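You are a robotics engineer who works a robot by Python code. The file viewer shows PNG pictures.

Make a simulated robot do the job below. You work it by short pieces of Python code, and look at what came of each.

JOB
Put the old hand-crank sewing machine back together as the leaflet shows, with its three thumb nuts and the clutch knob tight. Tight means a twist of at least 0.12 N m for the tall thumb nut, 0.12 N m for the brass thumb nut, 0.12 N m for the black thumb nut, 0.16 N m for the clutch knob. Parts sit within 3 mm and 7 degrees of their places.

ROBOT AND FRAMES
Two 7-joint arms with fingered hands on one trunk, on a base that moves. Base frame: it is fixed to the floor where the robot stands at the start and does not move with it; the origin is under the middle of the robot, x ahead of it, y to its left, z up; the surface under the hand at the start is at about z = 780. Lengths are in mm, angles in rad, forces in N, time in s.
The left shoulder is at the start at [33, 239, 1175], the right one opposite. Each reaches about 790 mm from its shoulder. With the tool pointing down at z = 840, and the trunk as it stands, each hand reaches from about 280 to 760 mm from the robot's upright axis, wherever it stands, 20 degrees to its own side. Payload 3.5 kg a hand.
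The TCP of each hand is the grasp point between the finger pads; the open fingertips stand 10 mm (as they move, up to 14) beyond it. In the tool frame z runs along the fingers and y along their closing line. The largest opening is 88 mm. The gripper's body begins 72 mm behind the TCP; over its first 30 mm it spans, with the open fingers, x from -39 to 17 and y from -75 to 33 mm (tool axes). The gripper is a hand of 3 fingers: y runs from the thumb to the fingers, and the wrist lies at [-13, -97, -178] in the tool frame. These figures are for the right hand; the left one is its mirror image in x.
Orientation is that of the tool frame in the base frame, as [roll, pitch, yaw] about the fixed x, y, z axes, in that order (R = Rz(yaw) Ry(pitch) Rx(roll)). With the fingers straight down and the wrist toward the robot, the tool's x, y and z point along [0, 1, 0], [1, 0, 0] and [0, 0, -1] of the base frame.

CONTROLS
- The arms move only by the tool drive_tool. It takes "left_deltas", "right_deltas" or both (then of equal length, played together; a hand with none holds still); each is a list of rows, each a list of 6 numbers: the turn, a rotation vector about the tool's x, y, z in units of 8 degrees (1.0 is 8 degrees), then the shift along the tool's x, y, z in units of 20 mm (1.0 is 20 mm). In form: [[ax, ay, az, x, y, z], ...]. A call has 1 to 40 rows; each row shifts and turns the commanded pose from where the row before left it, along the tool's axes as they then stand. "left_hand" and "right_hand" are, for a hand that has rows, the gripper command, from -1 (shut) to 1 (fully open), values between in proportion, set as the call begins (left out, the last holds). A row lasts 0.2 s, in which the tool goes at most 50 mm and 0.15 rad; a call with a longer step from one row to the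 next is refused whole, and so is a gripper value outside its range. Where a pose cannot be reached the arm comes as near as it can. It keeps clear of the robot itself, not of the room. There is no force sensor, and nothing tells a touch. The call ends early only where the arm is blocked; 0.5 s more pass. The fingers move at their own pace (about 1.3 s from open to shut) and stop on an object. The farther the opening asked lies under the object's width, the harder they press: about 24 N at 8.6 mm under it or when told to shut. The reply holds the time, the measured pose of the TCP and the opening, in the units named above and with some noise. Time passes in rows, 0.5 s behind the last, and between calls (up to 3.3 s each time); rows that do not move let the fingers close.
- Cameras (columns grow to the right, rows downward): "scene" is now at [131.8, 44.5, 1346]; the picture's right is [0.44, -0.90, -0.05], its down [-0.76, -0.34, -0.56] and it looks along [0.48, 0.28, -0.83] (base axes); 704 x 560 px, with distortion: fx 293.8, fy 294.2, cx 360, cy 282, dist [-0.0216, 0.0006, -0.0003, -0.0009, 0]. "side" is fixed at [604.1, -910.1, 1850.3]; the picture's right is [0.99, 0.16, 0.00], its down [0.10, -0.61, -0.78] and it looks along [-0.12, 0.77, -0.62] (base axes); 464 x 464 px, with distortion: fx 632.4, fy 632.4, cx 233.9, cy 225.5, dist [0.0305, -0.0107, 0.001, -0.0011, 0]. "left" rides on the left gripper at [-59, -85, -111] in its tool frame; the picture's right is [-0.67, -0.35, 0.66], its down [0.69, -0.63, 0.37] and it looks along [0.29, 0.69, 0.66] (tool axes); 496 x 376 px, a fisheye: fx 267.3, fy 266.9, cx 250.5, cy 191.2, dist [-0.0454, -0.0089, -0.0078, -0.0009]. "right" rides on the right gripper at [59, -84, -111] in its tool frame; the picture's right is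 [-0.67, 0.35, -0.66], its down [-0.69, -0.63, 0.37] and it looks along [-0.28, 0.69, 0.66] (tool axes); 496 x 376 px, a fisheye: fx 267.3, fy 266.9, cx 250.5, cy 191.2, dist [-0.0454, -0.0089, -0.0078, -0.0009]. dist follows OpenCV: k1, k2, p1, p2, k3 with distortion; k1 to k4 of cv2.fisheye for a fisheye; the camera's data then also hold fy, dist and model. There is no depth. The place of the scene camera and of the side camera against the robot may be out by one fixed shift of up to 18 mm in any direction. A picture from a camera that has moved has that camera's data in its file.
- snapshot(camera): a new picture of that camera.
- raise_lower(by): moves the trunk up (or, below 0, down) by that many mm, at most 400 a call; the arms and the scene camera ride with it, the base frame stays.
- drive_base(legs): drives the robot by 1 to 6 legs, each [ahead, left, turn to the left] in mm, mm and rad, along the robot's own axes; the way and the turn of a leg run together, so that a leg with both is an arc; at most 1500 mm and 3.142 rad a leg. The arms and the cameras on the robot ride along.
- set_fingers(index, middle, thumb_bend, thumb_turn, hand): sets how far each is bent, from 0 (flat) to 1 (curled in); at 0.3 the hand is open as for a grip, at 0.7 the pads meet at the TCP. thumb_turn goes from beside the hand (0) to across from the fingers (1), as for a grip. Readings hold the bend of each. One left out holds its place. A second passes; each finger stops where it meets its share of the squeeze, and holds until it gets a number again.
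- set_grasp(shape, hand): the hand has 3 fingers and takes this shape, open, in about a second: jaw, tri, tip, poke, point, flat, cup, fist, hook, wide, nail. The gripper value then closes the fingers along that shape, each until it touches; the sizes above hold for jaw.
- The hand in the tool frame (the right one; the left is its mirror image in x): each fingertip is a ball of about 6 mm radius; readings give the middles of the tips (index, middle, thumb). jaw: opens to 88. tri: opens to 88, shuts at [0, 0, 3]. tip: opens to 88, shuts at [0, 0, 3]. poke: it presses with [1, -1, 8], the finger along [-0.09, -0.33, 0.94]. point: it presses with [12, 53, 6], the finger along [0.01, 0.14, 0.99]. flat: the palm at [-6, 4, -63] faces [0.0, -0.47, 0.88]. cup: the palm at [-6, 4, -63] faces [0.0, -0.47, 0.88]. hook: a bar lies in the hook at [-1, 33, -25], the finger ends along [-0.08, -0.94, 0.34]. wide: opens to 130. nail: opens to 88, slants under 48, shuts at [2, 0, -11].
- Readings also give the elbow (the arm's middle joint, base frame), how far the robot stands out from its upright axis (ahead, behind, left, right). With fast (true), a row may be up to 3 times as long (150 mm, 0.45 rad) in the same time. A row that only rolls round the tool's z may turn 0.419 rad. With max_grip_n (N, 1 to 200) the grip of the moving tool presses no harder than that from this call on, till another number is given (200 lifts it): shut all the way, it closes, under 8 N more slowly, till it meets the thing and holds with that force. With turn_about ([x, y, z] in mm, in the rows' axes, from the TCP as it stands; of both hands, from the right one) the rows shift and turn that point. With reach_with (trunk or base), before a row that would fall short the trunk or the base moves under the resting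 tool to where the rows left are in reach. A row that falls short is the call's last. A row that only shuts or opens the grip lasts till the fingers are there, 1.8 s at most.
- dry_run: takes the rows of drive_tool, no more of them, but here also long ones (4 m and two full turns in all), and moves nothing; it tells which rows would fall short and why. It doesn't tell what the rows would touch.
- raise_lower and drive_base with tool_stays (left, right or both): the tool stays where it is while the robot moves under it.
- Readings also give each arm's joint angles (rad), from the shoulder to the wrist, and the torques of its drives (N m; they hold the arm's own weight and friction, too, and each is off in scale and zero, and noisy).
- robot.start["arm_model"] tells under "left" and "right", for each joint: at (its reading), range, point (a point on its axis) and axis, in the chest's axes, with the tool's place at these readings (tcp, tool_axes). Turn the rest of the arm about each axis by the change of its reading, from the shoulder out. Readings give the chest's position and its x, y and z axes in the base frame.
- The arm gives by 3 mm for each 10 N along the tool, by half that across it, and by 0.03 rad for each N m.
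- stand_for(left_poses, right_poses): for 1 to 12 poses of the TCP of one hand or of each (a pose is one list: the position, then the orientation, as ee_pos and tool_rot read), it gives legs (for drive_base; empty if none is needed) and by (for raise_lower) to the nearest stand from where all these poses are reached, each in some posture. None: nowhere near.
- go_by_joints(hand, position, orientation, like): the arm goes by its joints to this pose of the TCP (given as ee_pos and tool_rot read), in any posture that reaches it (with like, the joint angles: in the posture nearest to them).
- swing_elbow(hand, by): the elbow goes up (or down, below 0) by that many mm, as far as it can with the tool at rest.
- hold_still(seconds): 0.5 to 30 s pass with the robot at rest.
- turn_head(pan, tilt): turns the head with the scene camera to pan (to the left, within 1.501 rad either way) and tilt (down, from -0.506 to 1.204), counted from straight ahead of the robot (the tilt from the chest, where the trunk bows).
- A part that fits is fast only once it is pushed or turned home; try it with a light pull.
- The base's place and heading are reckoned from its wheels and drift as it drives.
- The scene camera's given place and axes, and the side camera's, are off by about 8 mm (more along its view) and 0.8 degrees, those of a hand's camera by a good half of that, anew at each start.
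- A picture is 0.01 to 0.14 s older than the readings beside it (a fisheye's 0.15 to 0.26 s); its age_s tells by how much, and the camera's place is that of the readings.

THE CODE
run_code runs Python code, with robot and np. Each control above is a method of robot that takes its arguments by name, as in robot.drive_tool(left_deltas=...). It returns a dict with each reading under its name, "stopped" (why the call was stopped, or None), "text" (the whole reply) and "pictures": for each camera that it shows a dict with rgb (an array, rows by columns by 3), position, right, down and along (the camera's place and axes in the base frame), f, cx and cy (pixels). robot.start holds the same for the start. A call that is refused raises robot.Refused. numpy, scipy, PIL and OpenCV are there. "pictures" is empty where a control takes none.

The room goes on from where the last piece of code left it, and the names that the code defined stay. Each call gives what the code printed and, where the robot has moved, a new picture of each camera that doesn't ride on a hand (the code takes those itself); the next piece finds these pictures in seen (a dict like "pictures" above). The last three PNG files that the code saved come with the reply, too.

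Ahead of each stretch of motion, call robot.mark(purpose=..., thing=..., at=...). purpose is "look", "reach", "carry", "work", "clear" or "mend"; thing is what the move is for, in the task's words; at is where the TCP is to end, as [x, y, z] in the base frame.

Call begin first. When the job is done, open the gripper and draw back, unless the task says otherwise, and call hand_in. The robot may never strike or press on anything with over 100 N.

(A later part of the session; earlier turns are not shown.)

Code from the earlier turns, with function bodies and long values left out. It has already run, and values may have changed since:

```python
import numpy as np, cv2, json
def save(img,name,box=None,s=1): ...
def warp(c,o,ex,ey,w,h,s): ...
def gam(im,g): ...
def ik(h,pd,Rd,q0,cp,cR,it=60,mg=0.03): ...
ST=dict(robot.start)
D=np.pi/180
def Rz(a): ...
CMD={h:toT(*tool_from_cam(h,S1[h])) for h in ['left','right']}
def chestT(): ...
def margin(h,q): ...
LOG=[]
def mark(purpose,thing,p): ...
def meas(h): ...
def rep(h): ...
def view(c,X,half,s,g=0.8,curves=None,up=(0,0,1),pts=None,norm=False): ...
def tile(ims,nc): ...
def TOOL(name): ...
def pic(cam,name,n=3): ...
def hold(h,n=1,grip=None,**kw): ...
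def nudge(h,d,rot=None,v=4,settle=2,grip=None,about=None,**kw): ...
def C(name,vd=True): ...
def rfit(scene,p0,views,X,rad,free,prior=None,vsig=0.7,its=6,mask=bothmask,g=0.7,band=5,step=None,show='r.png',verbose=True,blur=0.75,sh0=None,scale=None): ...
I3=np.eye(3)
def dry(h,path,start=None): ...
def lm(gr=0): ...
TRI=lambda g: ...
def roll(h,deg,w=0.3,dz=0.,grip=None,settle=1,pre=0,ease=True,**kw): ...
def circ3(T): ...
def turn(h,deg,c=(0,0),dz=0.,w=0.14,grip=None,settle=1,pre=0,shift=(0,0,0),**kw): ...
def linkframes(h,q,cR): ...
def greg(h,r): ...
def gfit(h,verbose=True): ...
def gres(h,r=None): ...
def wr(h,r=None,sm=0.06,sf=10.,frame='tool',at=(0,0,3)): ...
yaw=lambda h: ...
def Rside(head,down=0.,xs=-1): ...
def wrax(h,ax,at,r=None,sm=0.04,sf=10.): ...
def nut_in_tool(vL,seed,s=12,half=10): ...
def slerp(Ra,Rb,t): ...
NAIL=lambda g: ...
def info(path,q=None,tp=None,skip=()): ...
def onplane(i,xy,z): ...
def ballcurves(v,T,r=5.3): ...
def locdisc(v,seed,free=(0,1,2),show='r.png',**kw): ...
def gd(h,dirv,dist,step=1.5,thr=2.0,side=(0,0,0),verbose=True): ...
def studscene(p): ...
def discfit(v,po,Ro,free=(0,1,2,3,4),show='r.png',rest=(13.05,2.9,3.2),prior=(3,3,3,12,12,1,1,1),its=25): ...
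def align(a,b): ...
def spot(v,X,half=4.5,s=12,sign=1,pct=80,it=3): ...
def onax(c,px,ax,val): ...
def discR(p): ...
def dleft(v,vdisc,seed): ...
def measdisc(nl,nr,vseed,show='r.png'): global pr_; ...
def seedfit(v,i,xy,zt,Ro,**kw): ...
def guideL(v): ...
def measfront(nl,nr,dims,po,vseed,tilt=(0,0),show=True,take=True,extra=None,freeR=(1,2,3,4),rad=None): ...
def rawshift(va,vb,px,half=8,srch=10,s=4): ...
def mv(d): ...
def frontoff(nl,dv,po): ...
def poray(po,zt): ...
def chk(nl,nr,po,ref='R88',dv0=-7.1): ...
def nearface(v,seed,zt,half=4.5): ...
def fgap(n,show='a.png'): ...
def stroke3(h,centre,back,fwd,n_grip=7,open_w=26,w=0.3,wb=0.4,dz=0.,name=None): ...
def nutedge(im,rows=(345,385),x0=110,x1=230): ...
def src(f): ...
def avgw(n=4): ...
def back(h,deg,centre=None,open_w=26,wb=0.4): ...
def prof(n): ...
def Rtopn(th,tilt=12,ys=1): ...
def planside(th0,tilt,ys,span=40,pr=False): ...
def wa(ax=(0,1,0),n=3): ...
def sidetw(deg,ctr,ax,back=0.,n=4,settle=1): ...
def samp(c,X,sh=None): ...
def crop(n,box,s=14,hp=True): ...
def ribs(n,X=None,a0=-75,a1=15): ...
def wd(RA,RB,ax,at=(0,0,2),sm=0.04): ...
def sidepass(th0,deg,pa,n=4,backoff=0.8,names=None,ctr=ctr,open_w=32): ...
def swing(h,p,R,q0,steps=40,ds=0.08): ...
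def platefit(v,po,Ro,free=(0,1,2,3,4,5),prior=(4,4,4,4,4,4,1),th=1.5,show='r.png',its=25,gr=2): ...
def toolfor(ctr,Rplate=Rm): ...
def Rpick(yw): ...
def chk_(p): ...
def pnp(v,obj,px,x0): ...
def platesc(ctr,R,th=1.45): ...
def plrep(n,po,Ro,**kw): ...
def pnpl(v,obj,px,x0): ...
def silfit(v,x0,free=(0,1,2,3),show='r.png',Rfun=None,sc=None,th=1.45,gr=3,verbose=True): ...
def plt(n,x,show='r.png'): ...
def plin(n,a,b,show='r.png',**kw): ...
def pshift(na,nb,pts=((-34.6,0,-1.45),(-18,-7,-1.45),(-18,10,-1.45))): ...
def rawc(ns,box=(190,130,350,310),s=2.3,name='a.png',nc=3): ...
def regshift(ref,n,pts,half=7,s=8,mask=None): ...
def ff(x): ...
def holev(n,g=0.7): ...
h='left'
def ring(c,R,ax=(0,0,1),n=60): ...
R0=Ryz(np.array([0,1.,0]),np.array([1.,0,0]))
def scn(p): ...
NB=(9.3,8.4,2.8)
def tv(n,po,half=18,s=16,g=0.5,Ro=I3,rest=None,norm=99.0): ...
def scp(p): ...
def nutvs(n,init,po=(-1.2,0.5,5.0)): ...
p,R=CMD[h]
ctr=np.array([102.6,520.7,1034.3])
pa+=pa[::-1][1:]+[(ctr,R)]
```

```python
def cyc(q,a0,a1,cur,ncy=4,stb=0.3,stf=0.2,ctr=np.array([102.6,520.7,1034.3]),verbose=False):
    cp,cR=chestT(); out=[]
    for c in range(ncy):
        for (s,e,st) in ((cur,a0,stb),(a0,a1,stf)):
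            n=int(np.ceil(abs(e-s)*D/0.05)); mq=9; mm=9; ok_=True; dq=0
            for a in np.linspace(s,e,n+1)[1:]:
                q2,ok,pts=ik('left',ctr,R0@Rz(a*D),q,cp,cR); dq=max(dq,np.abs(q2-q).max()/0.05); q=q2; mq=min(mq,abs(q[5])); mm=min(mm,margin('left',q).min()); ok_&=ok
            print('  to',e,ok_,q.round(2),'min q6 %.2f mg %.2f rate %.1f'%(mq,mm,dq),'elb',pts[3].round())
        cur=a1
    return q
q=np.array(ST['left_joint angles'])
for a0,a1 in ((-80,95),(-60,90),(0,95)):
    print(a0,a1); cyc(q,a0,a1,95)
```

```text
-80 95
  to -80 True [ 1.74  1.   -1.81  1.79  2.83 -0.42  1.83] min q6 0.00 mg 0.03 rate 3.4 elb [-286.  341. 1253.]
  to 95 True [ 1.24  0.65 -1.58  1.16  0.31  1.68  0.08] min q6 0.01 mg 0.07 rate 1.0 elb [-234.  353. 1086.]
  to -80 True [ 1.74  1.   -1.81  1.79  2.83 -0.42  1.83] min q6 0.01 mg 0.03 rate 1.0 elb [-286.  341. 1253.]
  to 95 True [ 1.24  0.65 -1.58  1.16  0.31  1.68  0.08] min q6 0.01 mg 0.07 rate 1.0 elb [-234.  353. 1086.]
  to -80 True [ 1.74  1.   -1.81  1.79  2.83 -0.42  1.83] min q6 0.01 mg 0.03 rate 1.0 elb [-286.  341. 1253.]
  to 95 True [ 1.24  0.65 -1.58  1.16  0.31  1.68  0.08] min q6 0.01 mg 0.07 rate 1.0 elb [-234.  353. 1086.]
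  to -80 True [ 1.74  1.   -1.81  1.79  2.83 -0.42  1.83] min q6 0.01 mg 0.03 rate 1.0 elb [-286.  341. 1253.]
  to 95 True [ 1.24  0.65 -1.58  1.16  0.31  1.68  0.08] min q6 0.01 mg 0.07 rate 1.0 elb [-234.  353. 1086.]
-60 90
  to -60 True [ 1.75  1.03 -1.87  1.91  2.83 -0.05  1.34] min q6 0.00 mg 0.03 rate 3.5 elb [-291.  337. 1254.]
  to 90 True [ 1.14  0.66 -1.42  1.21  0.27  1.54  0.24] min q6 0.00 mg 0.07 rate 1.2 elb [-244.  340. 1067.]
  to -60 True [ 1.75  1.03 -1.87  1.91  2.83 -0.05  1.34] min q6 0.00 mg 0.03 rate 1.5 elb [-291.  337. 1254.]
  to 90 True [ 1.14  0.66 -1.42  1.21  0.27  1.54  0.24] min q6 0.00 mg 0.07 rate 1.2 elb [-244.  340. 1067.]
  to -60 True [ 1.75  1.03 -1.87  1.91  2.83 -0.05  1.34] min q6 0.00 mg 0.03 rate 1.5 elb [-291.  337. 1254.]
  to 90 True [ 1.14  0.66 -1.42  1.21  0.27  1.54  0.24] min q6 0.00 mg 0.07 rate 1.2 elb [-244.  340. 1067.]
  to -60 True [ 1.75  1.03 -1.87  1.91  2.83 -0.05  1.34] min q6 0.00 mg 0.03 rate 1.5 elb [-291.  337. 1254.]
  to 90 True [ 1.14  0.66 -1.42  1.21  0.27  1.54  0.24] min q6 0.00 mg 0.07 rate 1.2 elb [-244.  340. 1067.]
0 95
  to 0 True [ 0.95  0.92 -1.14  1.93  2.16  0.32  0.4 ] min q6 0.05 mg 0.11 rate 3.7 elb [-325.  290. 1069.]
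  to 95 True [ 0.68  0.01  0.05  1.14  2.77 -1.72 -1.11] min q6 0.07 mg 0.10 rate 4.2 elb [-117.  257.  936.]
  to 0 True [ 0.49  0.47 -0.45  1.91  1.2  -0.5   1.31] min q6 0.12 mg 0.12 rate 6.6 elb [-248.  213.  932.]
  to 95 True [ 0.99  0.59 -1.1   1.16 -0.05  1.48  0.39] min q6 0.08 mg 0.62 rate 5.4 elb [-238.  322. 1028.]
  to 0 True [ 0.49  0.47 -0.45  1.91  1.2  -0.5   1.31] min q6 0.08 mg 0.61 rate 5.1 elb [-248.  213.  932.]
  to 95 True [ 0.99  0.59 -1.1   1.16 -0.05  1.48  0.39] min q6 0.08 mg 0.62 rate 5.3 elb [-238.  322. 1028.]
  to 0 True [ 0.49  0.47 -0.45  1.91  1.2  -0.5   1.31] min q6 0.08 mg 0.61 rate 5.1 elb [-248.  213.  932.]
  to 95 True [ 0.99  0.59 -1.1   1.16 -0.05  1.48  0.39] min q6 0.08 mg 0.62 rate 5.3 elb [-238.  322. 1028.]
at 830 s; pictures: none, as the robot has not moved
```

```python
for a0,a1 in ((-50,165),(-30,185),(0,200),(-70,150)):
    print(a0,a1); cyc(q,a0,a1,95,ncy=3)
```

```text
-50 165
  to -50 True [ 1.67  1.04 -1.81  1.95  2.83  0.1   1.08] min q6 0.05 mg 0.03 rate 3.7 elb [-300.  334. 1239.]
  to 165 True [ 1.3   0.53 -1.27  0.84 -0.73  2.08 -0.74] min q6 0.14 mg 0.07 rate 1.4 elb [-195.  369. 1099.]
  to -50 True [ 1.67  1.04 -1.81  1.95  2.83  0.1   1.08] min q6 0.10 mg 0.03 rate 1.6 elb [-300.  334. 1239.]
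  to 165 True [ 1.3   0.53 -1.27  0.84 -0.73  2.08 -0.74] min q6 0.14 mg 0.07 rate 1.4 elb [-195.  369. 1099.]
  to -50 True [ 1.67  1.04 -1.81  1.95  2.83  0.1   1.08] min q6 0.10 mg 0.03 rate 1.6 elb [-300.  334. 1239.]
  to 165 True [ 1.3   0.53 -1.27  0.84 -0.73  2.08 -0.74] min q6 0.14 mg 0.07 rate 1.4 elb [-195.  369. 1099.]
-30 185
  to -30 True [ 1.37  1.05 -1.52  1.99  2.79  0.3   0.54] min q6 0.05 mg 0.07 rate 3.6 elb [-322.  322. 1172.]
  to 185 False [ 1.    0.25 -0.23  0.98  2.83 -2.29 -2.18] min q6 0.08 mg 0.03 rate 4.8 elb [-126.  330. 1008.]
  to -30 False [ 0.5  -0.31  0.19  1.96  1.23 -1.79  1.73] min q6 1.33 mg 0.03 rate 4.7 elb [-39. 192. 916.]
  to 185 False [ 1.    0.25 -0.23  0.98  2.83 -2.29 -2.18] min q6 1.32 mg 0.03 rate 2.6 elb [-126.  330. 1008.]
  to -30 False [ 0.5  -0.31  0.19  1.96  1.23 -1.79  1.73] min q6 1.33 mg 0.03 rate 4.7 elb [-39. 192. 916.]
  to 185 False [ 1.    0.25 -0.23  0.98  2.83 -2.29 -2.18] min q6 1.32 mg 0.03 rate 2.6 elb [-126.  330. 1008.]
0 200
  to 0 True [ 0.95  0.92 -1.14  1.93  2.16  0.32  0.4 ] min q6 0.05 mg 0.11 rate 3.7 elb [-325.  290. 1069.]
  to 200 False [ 1.01  0.21 -0.1   1.04  2.81 -2.53 -2.15] min q6 0.10 mg 0.03 rate 4.6 elb [-145.  336. 1017.]
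  to 0 False [ 0.4  -0.36  0.21  1.9   1.33 -1.42  0.94] min q6 1.33 mg 0.03 rate 1.9 elb [-29. 164. 909.]
  to 200 False [ 1.01  0.21 -0.1   1.04  2.81 -2.53 -2.15] min q6 1.32 mg 0.03 rate 2.5 elb [-145.  336. 1017.]
  to 0 False [ 0.4  -0.36  0.21  1.9   1.33 -1.42  0.94] min q6 1.33 mg 0.03 rate 1.9 elb [-29. 164. 909.]
  to 200 False [ 1.01  0.21 -0.1   1.04  2.81 -2.53 -2.15] min q6 1.32 mg 0.03 rate 2.5 elb [-145.  336. 1017.]
-70 150
  to -70 True [ 1.76  1.01 -1.86  1.85  2.83 -0.23  1.59] min q6 0.02 mg 0.03 rate 3.7 elb [-287.  338. 1259.]
  to 150 True [ 1.31  0.52 -1.4   0.82 -0.49  2.09 -0.61] min q6 0.02 mg 0.06 rate 1.0 elb [-192.  369. 1097.]
  to -70 True [ 1.76  1.01 -1.86  1.85  2.83 -0.23  1.59] min q6 0.02 mg 0.03 rate 1.4 elb [-287.  338. 1259.]
  to 150 True [ 1.31  0.52 -1.4   0.82 -0.49  2.09 -0.61] min q6 0.02 mg 0.06 rate 1.0 elb [-192.  369. 1097.]
  to -70 True [ 1.76  1.01 -1.86  1.85  2.83 -0.23  1.59] min q6 0.02 mg 0.03 rate 1.4 elb [-287.  338. 1259.]
  to 150 True [ 1.31  0.52 -1.4   0.82 -0.49  2.09 -0.61] min q6 0.02 mg 0.06 rate 1.0 elb [-192.  369. 1097.]
at 830 s; pictures: none, as the robot has not moved
```

```python
CB=np.array([102.4,521.0,1034.8])
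back(h,155,centre=CB,open_w=25,wb=0.3); rep(h)
print(ST['left_fingertips'])
pic('left','L257',6); pic('scene','S35',6)
p,R=CMD[h]
pa=[(p,R@Rz(a*D)) for a in np.linspace(0,220,14)[1:]]
info(pa,tp=TRI(28),skip=('head','pinhi')); print(dry(h,pa))
a,b=discfit('L257',(0,0,4.6),I3,rest=NB,prior=(1.5,1.5,0.5,4,4,1,1,1))
save(tile([tv('L257',[0,0.5,10],half=26,s=12,norm=97),view('S35',[105,521,1034],26,12)],2),'a.png')
```

```text
left t 834.8 pos [ 102.782  521.018 1035.6  ] err [0.382 0.018 0.8  ] rot err deg [0.252 0.159 0.011] w 27.1 q [1.772, 1.014, -1.885, 1.915, 2.878, -0.031, 1.304] elb [-291.  335. 1261.] chest z 1178.6
[[-7.2, 19.1, 3.2], [6.6, 18.8, 2.8], [0.5, -20.0, 1.9]]
13 ok True [ 1.28  0.51 -1.24  0.81 -0.72  2.1  -0.68] mg 0.21 (row 0, q5) min|q6| 0.20 elb [-192.  366. 1093.]
clear: [('topstud', (31.4, 'index', 5)), ('arm', (31.8, 'middle', 0)), ('leaflet', (35.8, 'wrist', 11)), ('pinlo', (43.1, 'middle', 0))] | IK fail [] q end [ 1.279  0.513 -1.245  0.807 -0.716  2.098 -0.677] mg 0.21
every row is in reach
L257 in tool [-1.7  1.2  4.3] axis [-0.082 -0.042  0.996] tilt x,y deg [-4.7 -2.4]
at 835 s; pictures: scene, side, r.png, a.png
```

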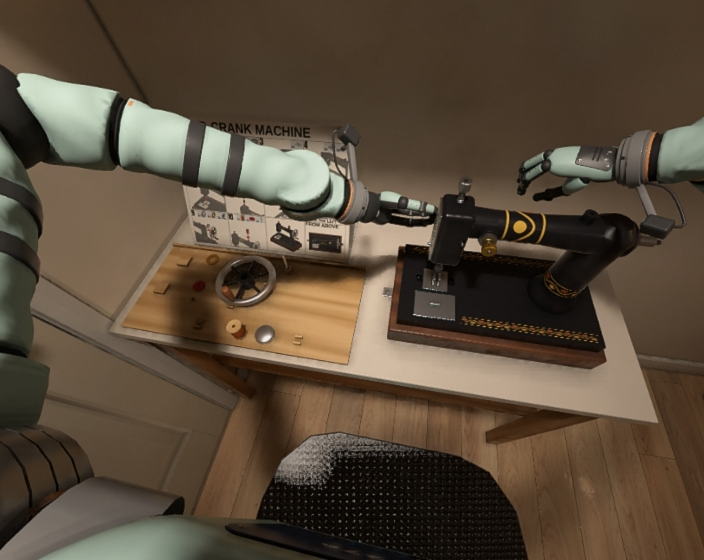

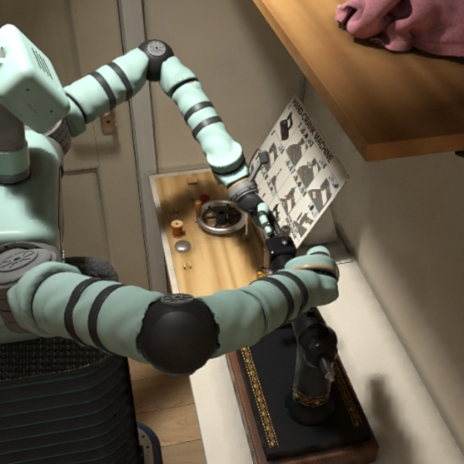

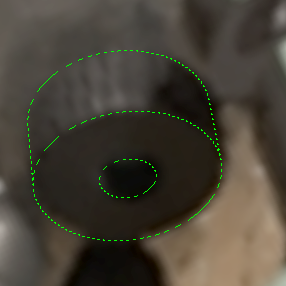

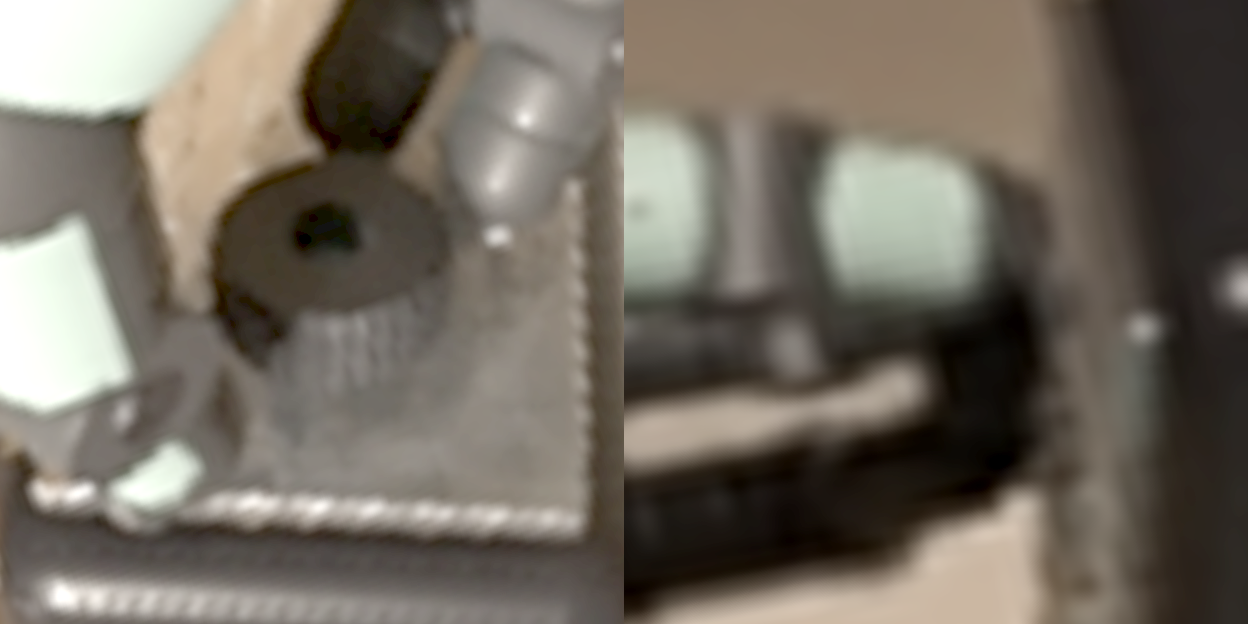

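```python
nudge(h,[0,0.8,0],settle=2,grip=-1,max_grip_n=6,quiet=True); A=ST['left_fingertips']; print(A,circ3(A),wr(h,frame='table'))
roll(h,220,w=0.28,dz=0.5,settle=1); B=ST['left_fingertips']; print(B,circ3(B),wr(h,frame='table'))
pic('left','L258',4); pic('scene','S36',6)
a,b=discfit('L258',(0,0,4.6),I3,rest=NB,prior=(1.5,1.5,0.5,4,4,1,1,1))
save(tile([tv('L258',[0,0.5,10],half=26,s=12,norm=97),view('S36',[105,521,1034],26,12)],2),'a.png')
```

```text
[[-6.6, 11.2, 3.3], [6.7, 12.2, 4.1], [0.4, -15.7, 2.0]] (array([ 1.02, -1.18]), 14.53) (array([-0.7,  1.2, -1.3]), array([0.002, 0.003, 0.048]), 0.052)
left t 840.6 pos [ 104.479  521.558 1034.7  ] err [ 1.579 -0.242 -0.1  ] rot err deg [ 0.132  0.276 -0.152] w 15.1 q [1.328, 0.531, -1.367, 0.834, -0.597, 2.066, -0.709] elb [-195.  366. 1108.] chest z 1178.7
[[-8.4, 10.4, 4.7], [7.0, 11.5, 3.1], [-1.5, -14.6, 2.6]] (array([ 0.13, -0.7 ]), 14.0) (array([-0.7, -0.8, -2.6]), array([-0.007,  0.013, -0.01 ]), 0.055)
L258 in tool [-0.4 -0.5  4.4] axis [-0.019  0.012  1.   ] tilt x,y deg [-1.1  0.7]
at 841 s; pictures: scene, side, r.png, a.png
```

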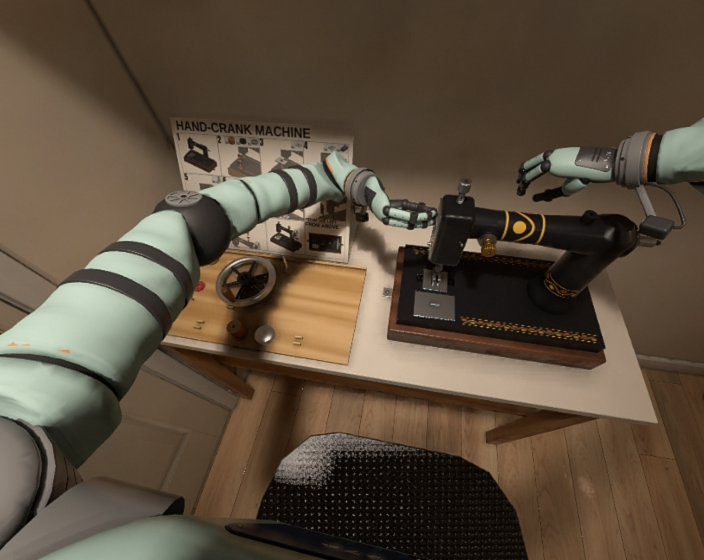

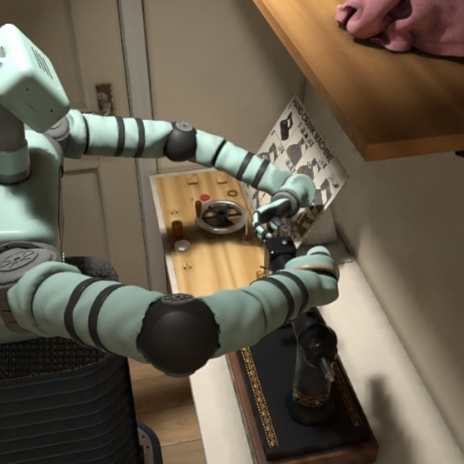

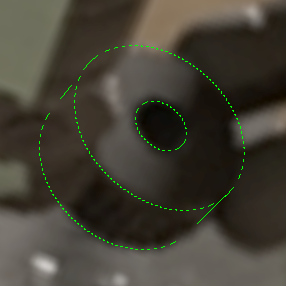

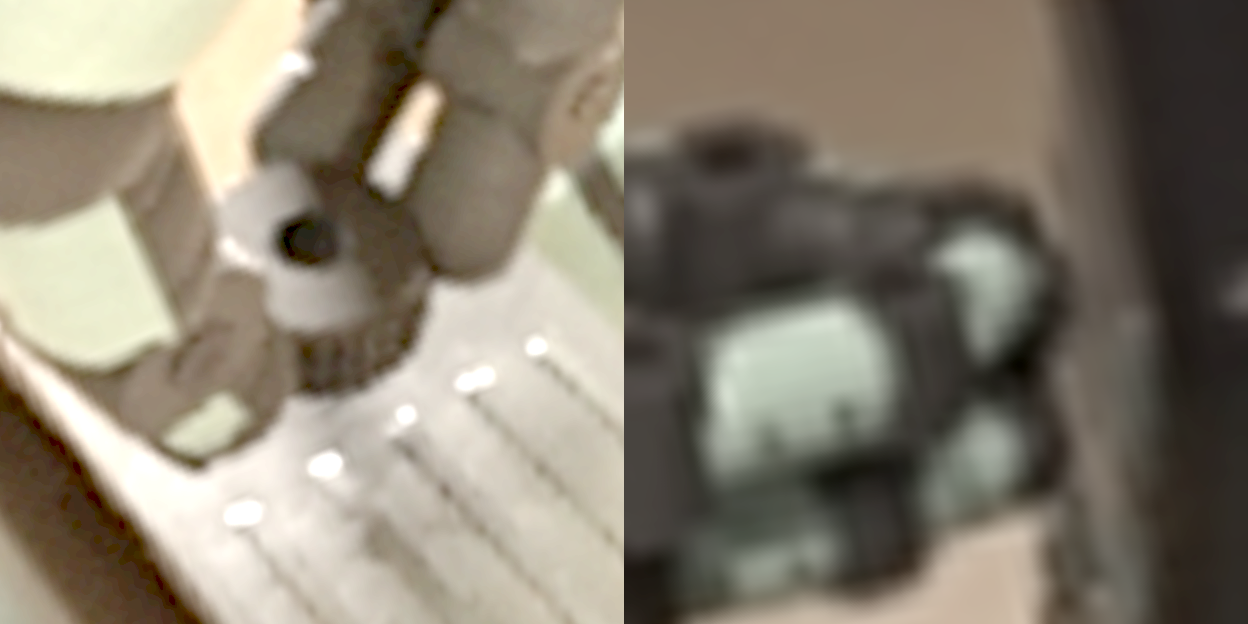

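```python
def nstroke(u,name,n_grip=6,deg=220,bk=220,dz=0.5,vz=(521.6,1034.6)):
    back(h,bk,centre=[u,*vz],open_w=25,wb=0.36)
    pic('left',name,6); a,b=discfit(name,(-0.8,0.5,4.6),I3,rest=NB,prior=(1.5,1.5,1.0,1.5,1.5,1,1,1),show=None)
    print('   back: err',(meas(h)[0]-CMD[h][0]).round(1),'q',ST['left_joint angles'])
    im=tv(name,[0,0.5,8],half=20,s=12,norm=97)
    hold(h,2,grip=-1,max_grip_n=n_grip,quiet=True); A=ST['left_fingertips']; FA=wr(h,frame='table')[0]
    roll(h,deg,w=0.28,dz=dz,settle=0,quiet=True); B=ST['left_fingertips']
    print('t',ST['clock'],'tips',A,circ3(A),FA,'\n   ->',B,circ3(B),wr(h,frame='table'),'err',(meas(h)[0]-CMD[h][0]).round(1),'q',ST['left_joint angles']); return im
i1=nstroke(103.1,'L259')
i2=nstroke(103.6,'L260')
save(tile([tv('L257',[0,0.5,8],half=20,s=12,norm=97),i1,i2],3),'a.png')
```

```text
L259 in tool [-1.1  2.7  5.9] axis [-0.049 -0.031  0.998] tilt x,y deg [-2.8 -1.8]
   back: err [ 0.2 -2.   1.4] q [1.766, 1.016, -1.881, 1.915, 2.789, -0.033, 1.395]
t 850.0 tips [[-7.0, 13.3, 2.7], [7.7, 12.5, 4.2], [-0.4, -12.5, 1.8]] (array([-0.28,  1.27]), 13.77) [-0.4  1.2 -1.3] 
   -> [[-6.9, 13.3, 3.1], [7.0, 12.4, 2.5], [-0.3, -14.6, 1.8]] (array([-0.78,  0.02]), 14.62) (array([-3.4,  0.7, -0.7]), array([-0.004, -0.   ,  0.053]), 0.055) err [ 0.2  0.3 -0.8] q [1.323, 0.518, -1.356, 0.813, -0.62, 2.087, -0.717]
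L260 in tool [-1.6  3.1  5.8] axis [-0.02  -0.06   0.998] tilt x,y deg [-1.1 -3.4]
   back: err [ 0.9 -4.3  1.2] q [1.766, 1.014, -1.881, 1.916, 2.738, -0.031, 1.443]
t 859.2 tips [[-6.9, 15.6, 2.9], [7.4, 13.3, 2.6], [0.5, -11.4, 2.8]] (array([-1.67,  2.52]), 14.09) [-1.1 -0.  -1. ] 
   -> [[-7.8, 12.0, 2.5], [7.1, 11.8, 2.9], [-1.0, -15.2, 2.7]] (array([-0.52, -0.63]), 14.58) (array([-1.4,  4.1, -1.6]), array([-0.007,  0.049, -0.001]), 0.054) err [ 1.  -0.7 -0.5] q [1.335, 0.534, -1.398, 0.838, -0.571, 2.065, -0.726]
at 859 s; pictures: scene, side, a.png
```

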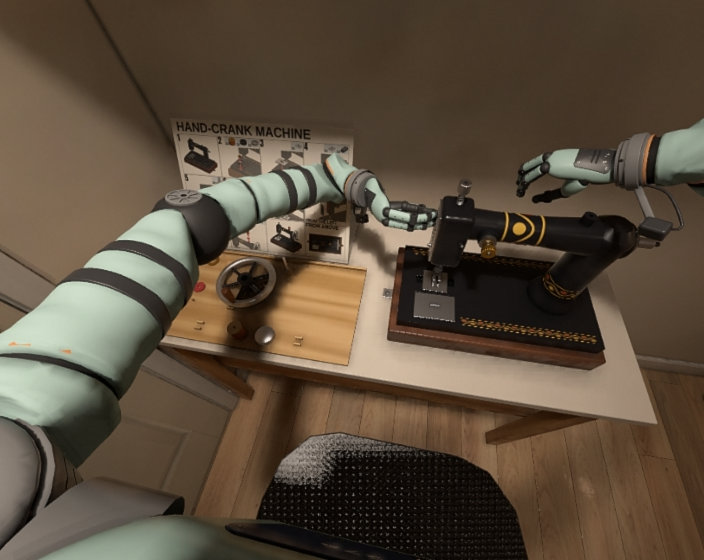

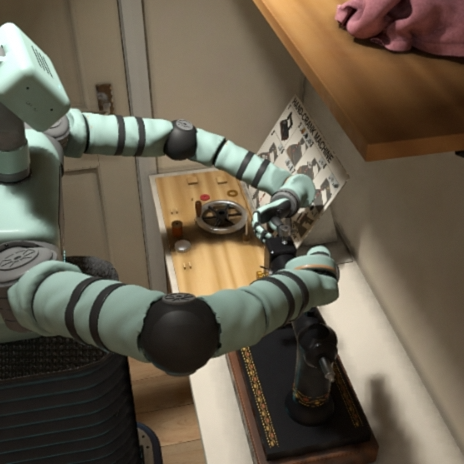

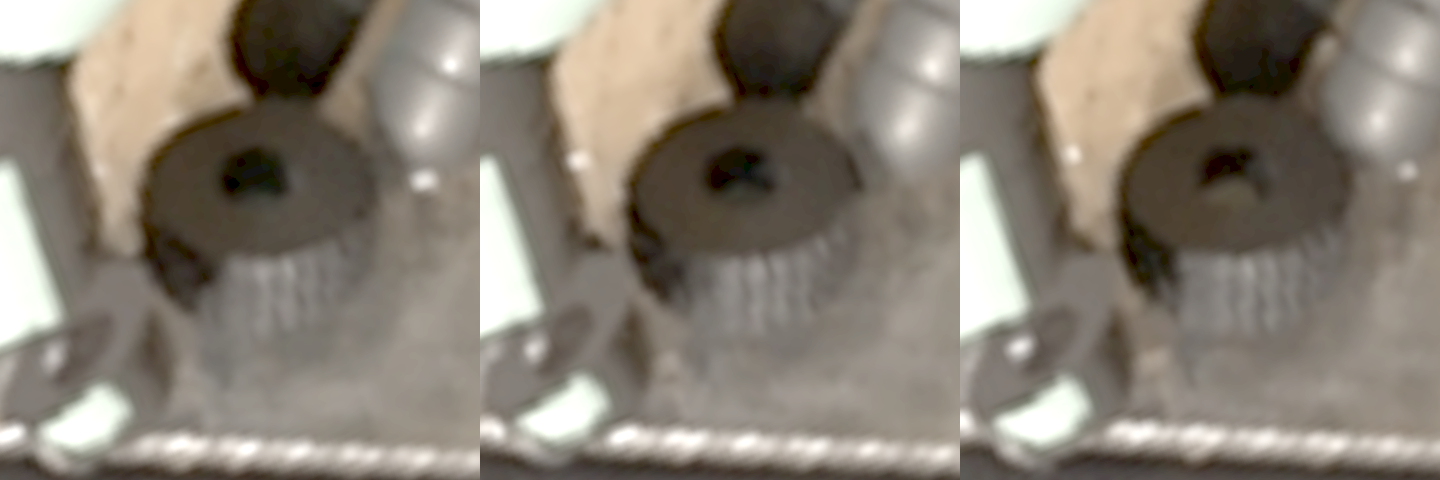

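```python
i3=nstroke(104.0,'L261',vz=(521.6,1034.4))
i4=nstroke(104.4,'L262',vz=(521.6,1034.4),dz=0.3)
save(tile([i2,i3,i4],3),'a.png')
```

```text
L261 in tool [-2.1  0.7  5.1] axis [-0.023 -0.066  0.998] tilt x,y deg [-1.3 -3.8]
   back: err [-0.4 -1.5  0. ] q [1.745, 1.014, -1.862, 1.908, 2.592, -0.042, 1.585]
t 868.8 tips [[-6.1, 12.1, 3.1], [7.6, 11.8, 2.5], [-0.2, -13.1, 1.6]] (array([0.5 , 0.35]), 13.47) [-0.1 -0.9  2.5] 
   -> [[-7.2, 12.3, 2.9], [8.0, 12.8, 2.7], [0.8, -12.4, 2.1]] (array([0.77, 1.24]), 13.64) (array([1.4, 1.2, 0.9]), array([-0.001,  0.002,  0.014]), 0.054) err [ 0.3  0.9 -1.3] q [1.367, 0.527, -1.482, 0.817, -0.511, 2.091, -0.775]
L262 in tool [-1.1 -0.5  4.5] axis [-0.022 -0.061  0.998] tilt x,y deg [-1.2 -3.5]
   back: err [ 0.7 -0.2  0.3] q [1.74, 1.012, -1.855, 1.904, 2.55, -0.042, 1.628]
t 878.3 tips [[-6.5, 12.0, 3.1], [7.0, 12.3, 4.4], [0.6, -13.9, 3.3]] (array([0.52, 0.  ]), 13.9) [ 0.8  0.5 -0.4] 
   -> [[-6.5, 12.0, 3.1], [6.7, 11.1, 3.9], [1.1, -13.9, 2.8]] (array([-0.71, -0.37]), 13.65) (array([-1.9,  0.7,  0.5]), array([-0.002, -0.016,  0.005]), 0.054) err [ 0.8 -0.4  0. ] q [1.377, 0.529, -1.51, 0.822, -0.485, 2.086, -0.778]
at 878 s; pictures: scene, side, a.png
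```

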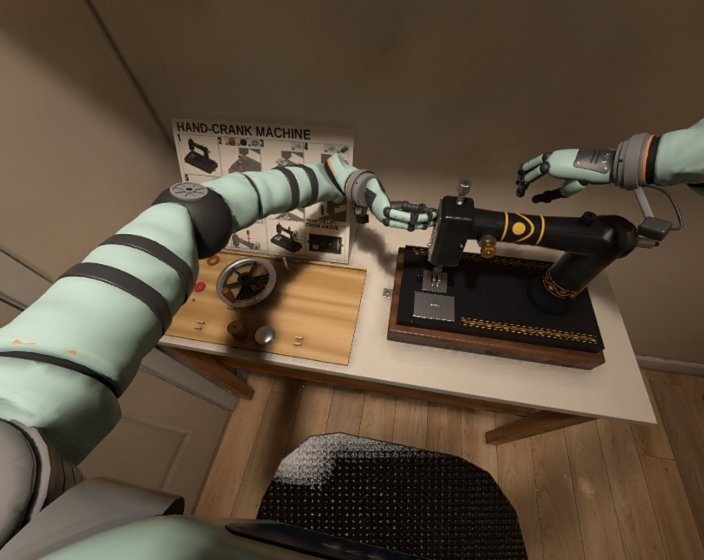

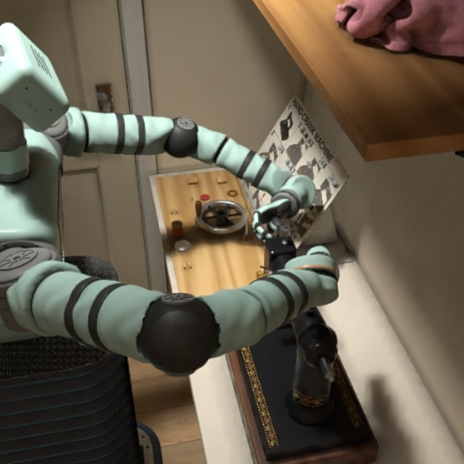

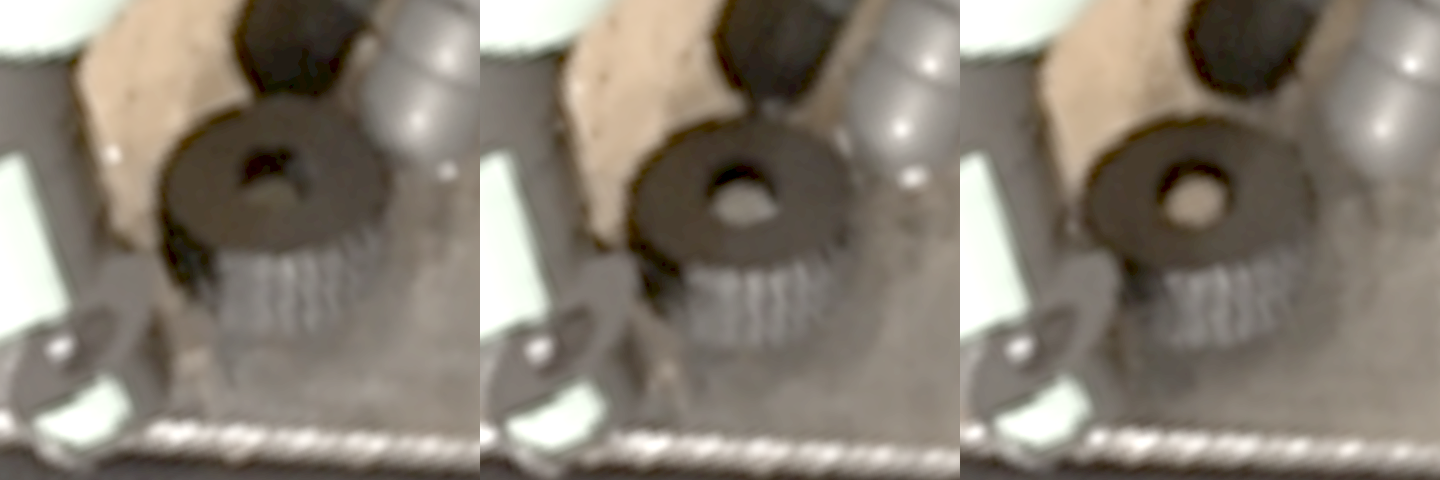

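```python
i5=nstroke(104.6,'L263',vz=(521.6,1034.4),dz=0.2,n_grip=7)
pic('left','L264',6)
save(tile([i4,i5,tv('L264',[0,0.5,8],half=20,s=12,norm=97)],3),'a.png')
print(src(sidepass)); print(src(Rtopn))
for i,(hh,(p,R),st) in enumerate(LOG):
    if hh=='left' and 618<st['clock']<660:
        print(i,st['clock'],p.round(1),'y',R[:,1].round(2),'z',R[:,2].round(2),st['left_fingertips'][0],st['left_fingertips'][2])
```

```text
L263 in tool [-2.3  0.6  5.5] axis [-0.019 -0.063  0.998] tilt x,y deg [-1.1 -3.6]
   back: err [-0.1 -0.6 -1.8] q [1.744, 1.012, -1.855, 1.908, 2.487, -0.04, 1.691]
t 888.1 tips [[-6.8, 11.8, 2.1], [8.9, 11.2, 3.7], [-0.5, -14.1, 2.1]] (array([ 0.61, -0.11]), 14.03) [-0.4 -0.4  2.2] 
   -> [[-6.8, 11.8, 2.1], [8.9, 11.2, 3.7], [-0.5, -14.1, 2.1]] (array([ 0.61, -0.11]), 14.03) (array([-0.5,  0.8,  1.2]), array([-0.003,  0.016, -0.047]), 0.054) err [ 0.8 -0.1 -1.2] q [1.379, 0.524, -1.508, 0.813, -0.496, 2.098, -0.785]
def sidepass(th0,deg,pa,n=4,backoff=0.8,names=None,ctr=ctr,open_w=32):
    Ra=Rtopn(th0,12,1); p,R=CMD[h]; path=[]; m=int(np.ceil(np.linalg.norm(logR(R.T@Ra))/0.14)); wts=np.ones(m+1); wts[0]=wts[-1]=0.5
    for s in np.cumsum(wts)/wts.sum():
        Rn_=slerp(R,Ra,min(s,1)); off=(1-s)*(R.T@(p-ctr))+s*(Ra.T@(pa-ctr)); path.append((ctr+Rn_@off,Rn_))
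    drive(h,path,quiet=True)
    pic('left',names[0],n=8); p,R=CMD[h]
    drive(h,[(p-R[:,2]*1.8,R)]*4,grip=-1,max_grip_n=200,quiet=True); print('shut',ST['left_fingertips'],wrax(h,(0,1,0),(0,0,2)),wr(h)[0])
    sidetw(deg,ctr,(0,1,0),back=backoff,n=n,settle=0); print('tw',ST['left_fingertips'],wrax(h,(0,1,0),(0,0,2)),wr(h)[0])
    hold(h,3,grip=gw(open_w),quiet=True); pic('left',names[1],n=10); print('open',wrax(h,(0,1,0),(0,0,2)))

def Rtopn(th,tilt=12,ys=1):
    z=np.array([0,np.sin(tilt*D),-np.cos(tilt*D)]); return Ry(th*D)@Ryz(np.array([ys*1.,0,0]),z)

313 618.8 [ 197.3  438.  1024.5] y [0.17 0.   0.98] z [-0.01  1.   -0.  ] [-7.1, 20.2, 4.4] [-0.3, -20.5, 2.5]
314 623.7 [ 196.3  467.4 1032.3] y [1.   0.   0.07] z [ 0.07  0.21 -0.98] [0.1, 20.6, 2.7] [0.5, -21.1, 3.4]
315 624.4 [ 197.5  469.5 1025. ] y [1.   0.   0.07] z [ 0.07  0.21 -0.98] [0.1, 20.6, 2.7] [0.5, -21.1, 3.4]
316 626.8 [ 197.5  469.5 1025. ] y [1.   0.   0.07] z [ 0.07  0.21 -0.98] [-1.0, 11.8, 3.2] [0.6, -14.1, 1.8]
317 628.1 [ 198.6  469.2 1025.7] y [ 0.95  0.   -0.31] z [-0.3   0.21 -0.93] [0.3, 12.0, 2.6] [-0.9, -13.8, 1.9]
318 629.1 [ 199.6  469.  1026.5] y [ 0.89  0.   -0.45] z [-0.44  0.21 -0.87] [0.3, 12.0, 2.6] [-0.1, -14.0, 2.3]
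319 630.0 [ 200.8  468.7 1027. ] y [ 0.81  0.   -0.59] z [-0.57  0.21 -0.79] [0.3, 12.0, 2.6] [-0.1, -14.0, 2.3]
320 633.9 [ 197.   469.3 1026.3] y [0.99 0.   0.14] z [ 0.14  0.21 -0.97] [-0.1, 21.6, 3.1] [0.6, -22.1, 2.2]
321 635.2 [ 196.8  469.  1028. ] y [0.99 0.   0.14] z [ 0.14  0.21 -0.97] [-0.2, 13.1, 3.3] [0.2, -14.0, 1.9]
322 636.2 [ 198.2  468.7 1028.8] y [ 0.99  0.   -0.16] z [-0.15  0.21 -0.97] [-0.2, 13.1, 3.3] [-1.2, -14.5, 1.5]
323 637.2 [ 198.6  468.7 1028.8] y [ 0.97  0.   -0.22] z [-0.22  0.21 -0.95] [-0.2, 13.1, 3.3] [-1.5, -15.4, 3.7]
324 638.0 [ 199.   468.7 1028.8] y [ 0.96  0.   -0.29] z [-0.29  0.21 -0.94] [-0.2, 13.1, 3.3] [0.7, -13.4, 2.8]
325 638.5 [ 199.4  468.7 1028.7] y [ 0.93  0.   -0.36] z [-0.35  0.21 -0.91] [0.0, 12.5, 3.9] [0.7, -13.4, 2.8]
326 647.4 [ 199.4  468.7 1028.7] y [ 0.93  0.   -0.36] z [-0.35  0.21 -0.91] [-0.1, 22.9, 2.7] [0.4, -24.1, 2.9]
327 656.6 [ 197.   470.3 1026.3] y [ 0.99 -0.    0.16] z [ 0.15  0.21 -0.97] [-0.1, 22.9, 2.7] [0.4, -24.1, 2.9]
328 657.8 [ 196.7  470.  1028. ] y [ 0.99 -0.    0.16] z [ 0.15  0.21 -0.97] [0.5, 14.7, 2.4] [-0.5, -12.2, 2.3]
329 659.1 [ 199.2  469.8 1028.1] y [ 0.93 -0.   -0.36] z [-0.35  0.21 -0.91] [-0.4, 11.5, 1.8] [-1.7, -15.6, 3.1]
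at 888 s; pictures: scene, side, a.png
```

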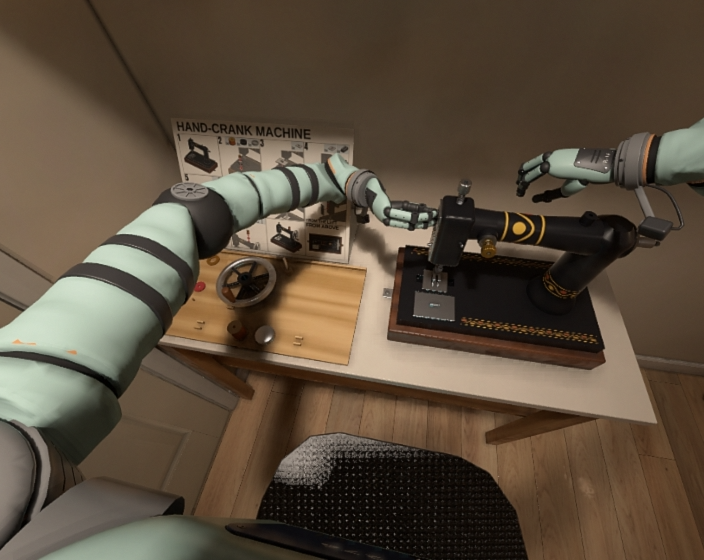

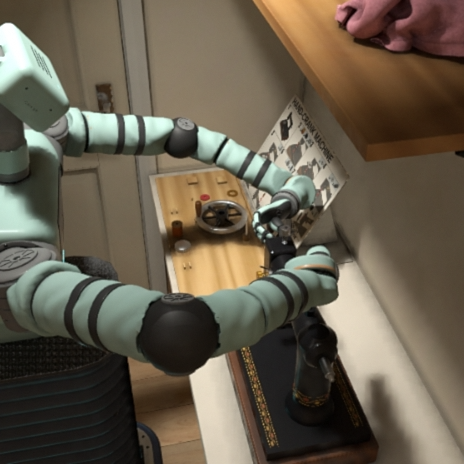

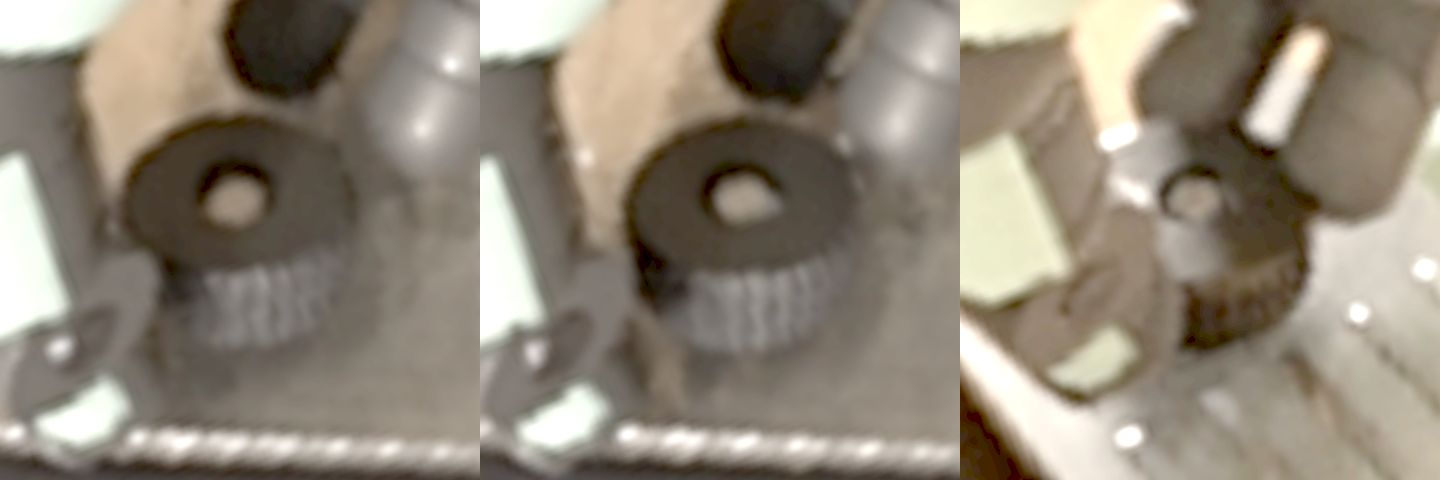

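```python
def nutface(n,po,s=24,half=11):
    pt,Rt_=TOOL(n); 
    def sc(p):
        c=pt+Rt_@np.array([p[0],p[1],po[2]]); ax=Rt_[:,2]
        return [('c',c,Rt_,(9.3,4.2,p[3]),'t'),('c',c+ax*(-4.2+p[2]+3),Rt_,(p[4],3.0),'s')]
    p=rfit(sc,[po[0],po[1],po[3],2.9,2.3],[n],pt+Rt_@np.array(po[:3]),12,[0,1,2],prior=[2,2,1.5,.3,.3],vsig=0,mask=lm(1),its=20,blur=0.6,show=None,verbose=False)
    c=pt+Rt_@np.array([p[0],p[1],po[2]-4.2]); cam=C(n); d=c-cam['position']; ax=Rt_[:,2]; ey=d-ax*(d@ax); ey/=np.linalg.norm(ey); ex=np.cross(ax,ey)
    ex=-ex if np.cross(ex,-ey)@ax<0 else ex
    im=warp(cam,c-ex*half+ey*half,ex,-ey,2*half,2*half,s); lo_,hi_=np.percentile(im,[0.5,97]); im=gam(np.clip((im.astype(float)-lo_)/(hi_-lo_),0,1)*255,0.6)
    im=np.ascontiguousarray(im); cv2.circle(im,(half*s,half*s),int(9.3*s),(0,255,0),1); cv2.line(im,(0,half*s),(int(half*s*0.6),half*s),(0,255,0),1)
    print(n,p.round(2),'tan',round(float(np.linalg.norm(d-ax*(d@ax))/(d@ax)),2)); return im
ims=[nutface(n,po,s=16) for n,po in (('L257',(-1.7,1.2,4.3,3.5)),('L259',(-1.6,1.8,4.8,2.8)),('L260',(-2,2.3,4.8,2.2)),('L261',(-2.1,0.7,5.1,1.5)),('L262',(-1.1,-0.5,4.8,0.9)),('L263',(-2.3,0.6,5.3,0.5)),('L264',(0,0,5,0.5)))]
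save(tile(ims,4),'a.png')
```

```text
L257 [-1.84  1.17  4.2   2.9   2.3 ] tan 0.93
L259 [-1.56  1.99  3.36  2.9   2.3 ] tan 0.94
L260 [-1.97  2.61  3.12  2.9   2.3 ] tan 0.94
L261 [-2.15  0.69  1.68  2.9   2.3 ] tan 0.92
L262 [-0.54 -0.6   1.1   2.9   2.3 ] tan 0.92
L263 [-2.28  0.71  0.62  2.9   2.3 ] tan 0.92
L264 [-0.55 -0.79  0.67  2.9   2.3 ] tan 0.92
at 888 s; pictures: a.png
```

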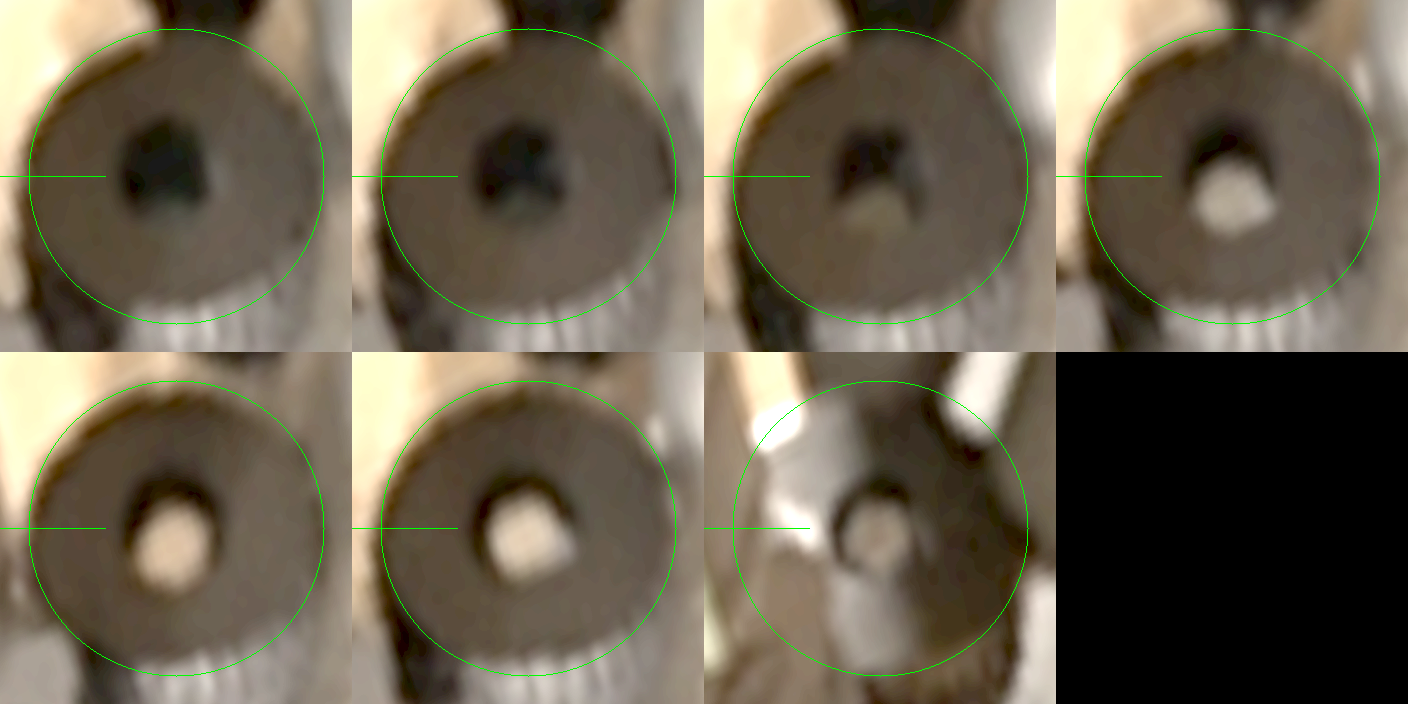

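```python
def unroll(n,ctr_tool,a0=-70,a1=70,R=9.2,frame='tool',ax=None,zr=(-5,5),sc=8):
    """knurl unrolled about the tool z through ctr_tool; angle 0 = toward the camera"""
    pt,Rt_=TOOL(n); c=C(n); X=pt+Rt_@np.array(ctr_tool,float); ax=Rt_[:,2]; e1=Rt_@np.array([-59,-85,0.]); e1/=np.linalg.norm(e1); e2=np.cross(ax,e1)
    an=np.arange(a0,a1,1/sc)*D; zz=np.arange(zr[0],zr[1],1/14.); cf=dict(c); cf['rgb']=c['rgb'].astype(np.float32)
    P=X+R*(np.cos(an)[None,:,None]*e1+np.sin(an)[None,:,None]*e2)+zz[:,None,None]*ax; s=samp(cf,P).mean(2)
    s=(s/cv2.GaussianBlur(s,(0,0),sigmaX=6*sc,sigmaY=1)-1)*900+128; o=np.repeat(np.clip(s,0,255).astype(np.uint8)[...,None],3,2).copy()
    for a in range(a0,a1,10): cv2.line(o,(int((a-a0)*sc),0),(int((a-a0)*sc),6),(0,255,255),1)
    cv2.putText(o,n,(2,20),0,.5,(255,0,0),1); return o
pic('left','L264',12)
roll(h,6,w=0.06,settle=1); print(ST['left_fingertips'],wr(h,frame='table'))
pic('left','L265',12)
ims=[]
for n in ('L263','L264','L265'):
    a,b=discfit(n,(-0.8,-0.5,5.0),I3,free=(0,1),rest=NB,prior=(1.5,1.5,1.0,1.5,1.5,1,1,1),show=None); ims.append(unroll(n,a))
save(tile(ims,1),'a.png')
```

```text
left t 888.7 pos [ 105.485  521.394 1033.   ] err [ 0.685 -0.206 -1.4  ] rot err deg [-0.308  0.357 -0.032] w 13.2 q [1.393, 0.538, -1.503, 0.829, -0.538, 2.073, -0.841] elb [-192.  374. 1122.] chest z 1179.6
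[[-6.8, 11.8, 2.1], [8.9, 11.2, 3.7], [-0.5, -14.1, 2.1]] (array([1.5, 1.4, 3.1]), array([ 0.005,  0.019, -0.13 ]), 0.054)
L263 in tool [-2.5  0.5  5. ] axis [0. 0. 1.] tilt x,y deg [0. 0.]
L264 in tool [-0.6 -0.8  5. ] axis [0. 0. 1.] tilt x,y deg [0. 0.]
L265 in tool [-0.5 -1.3  5. ] axis [0. 0. 1.] tilt x,y deg [0. 0.]
at 889 s; pictures: scene, side, a.png
```

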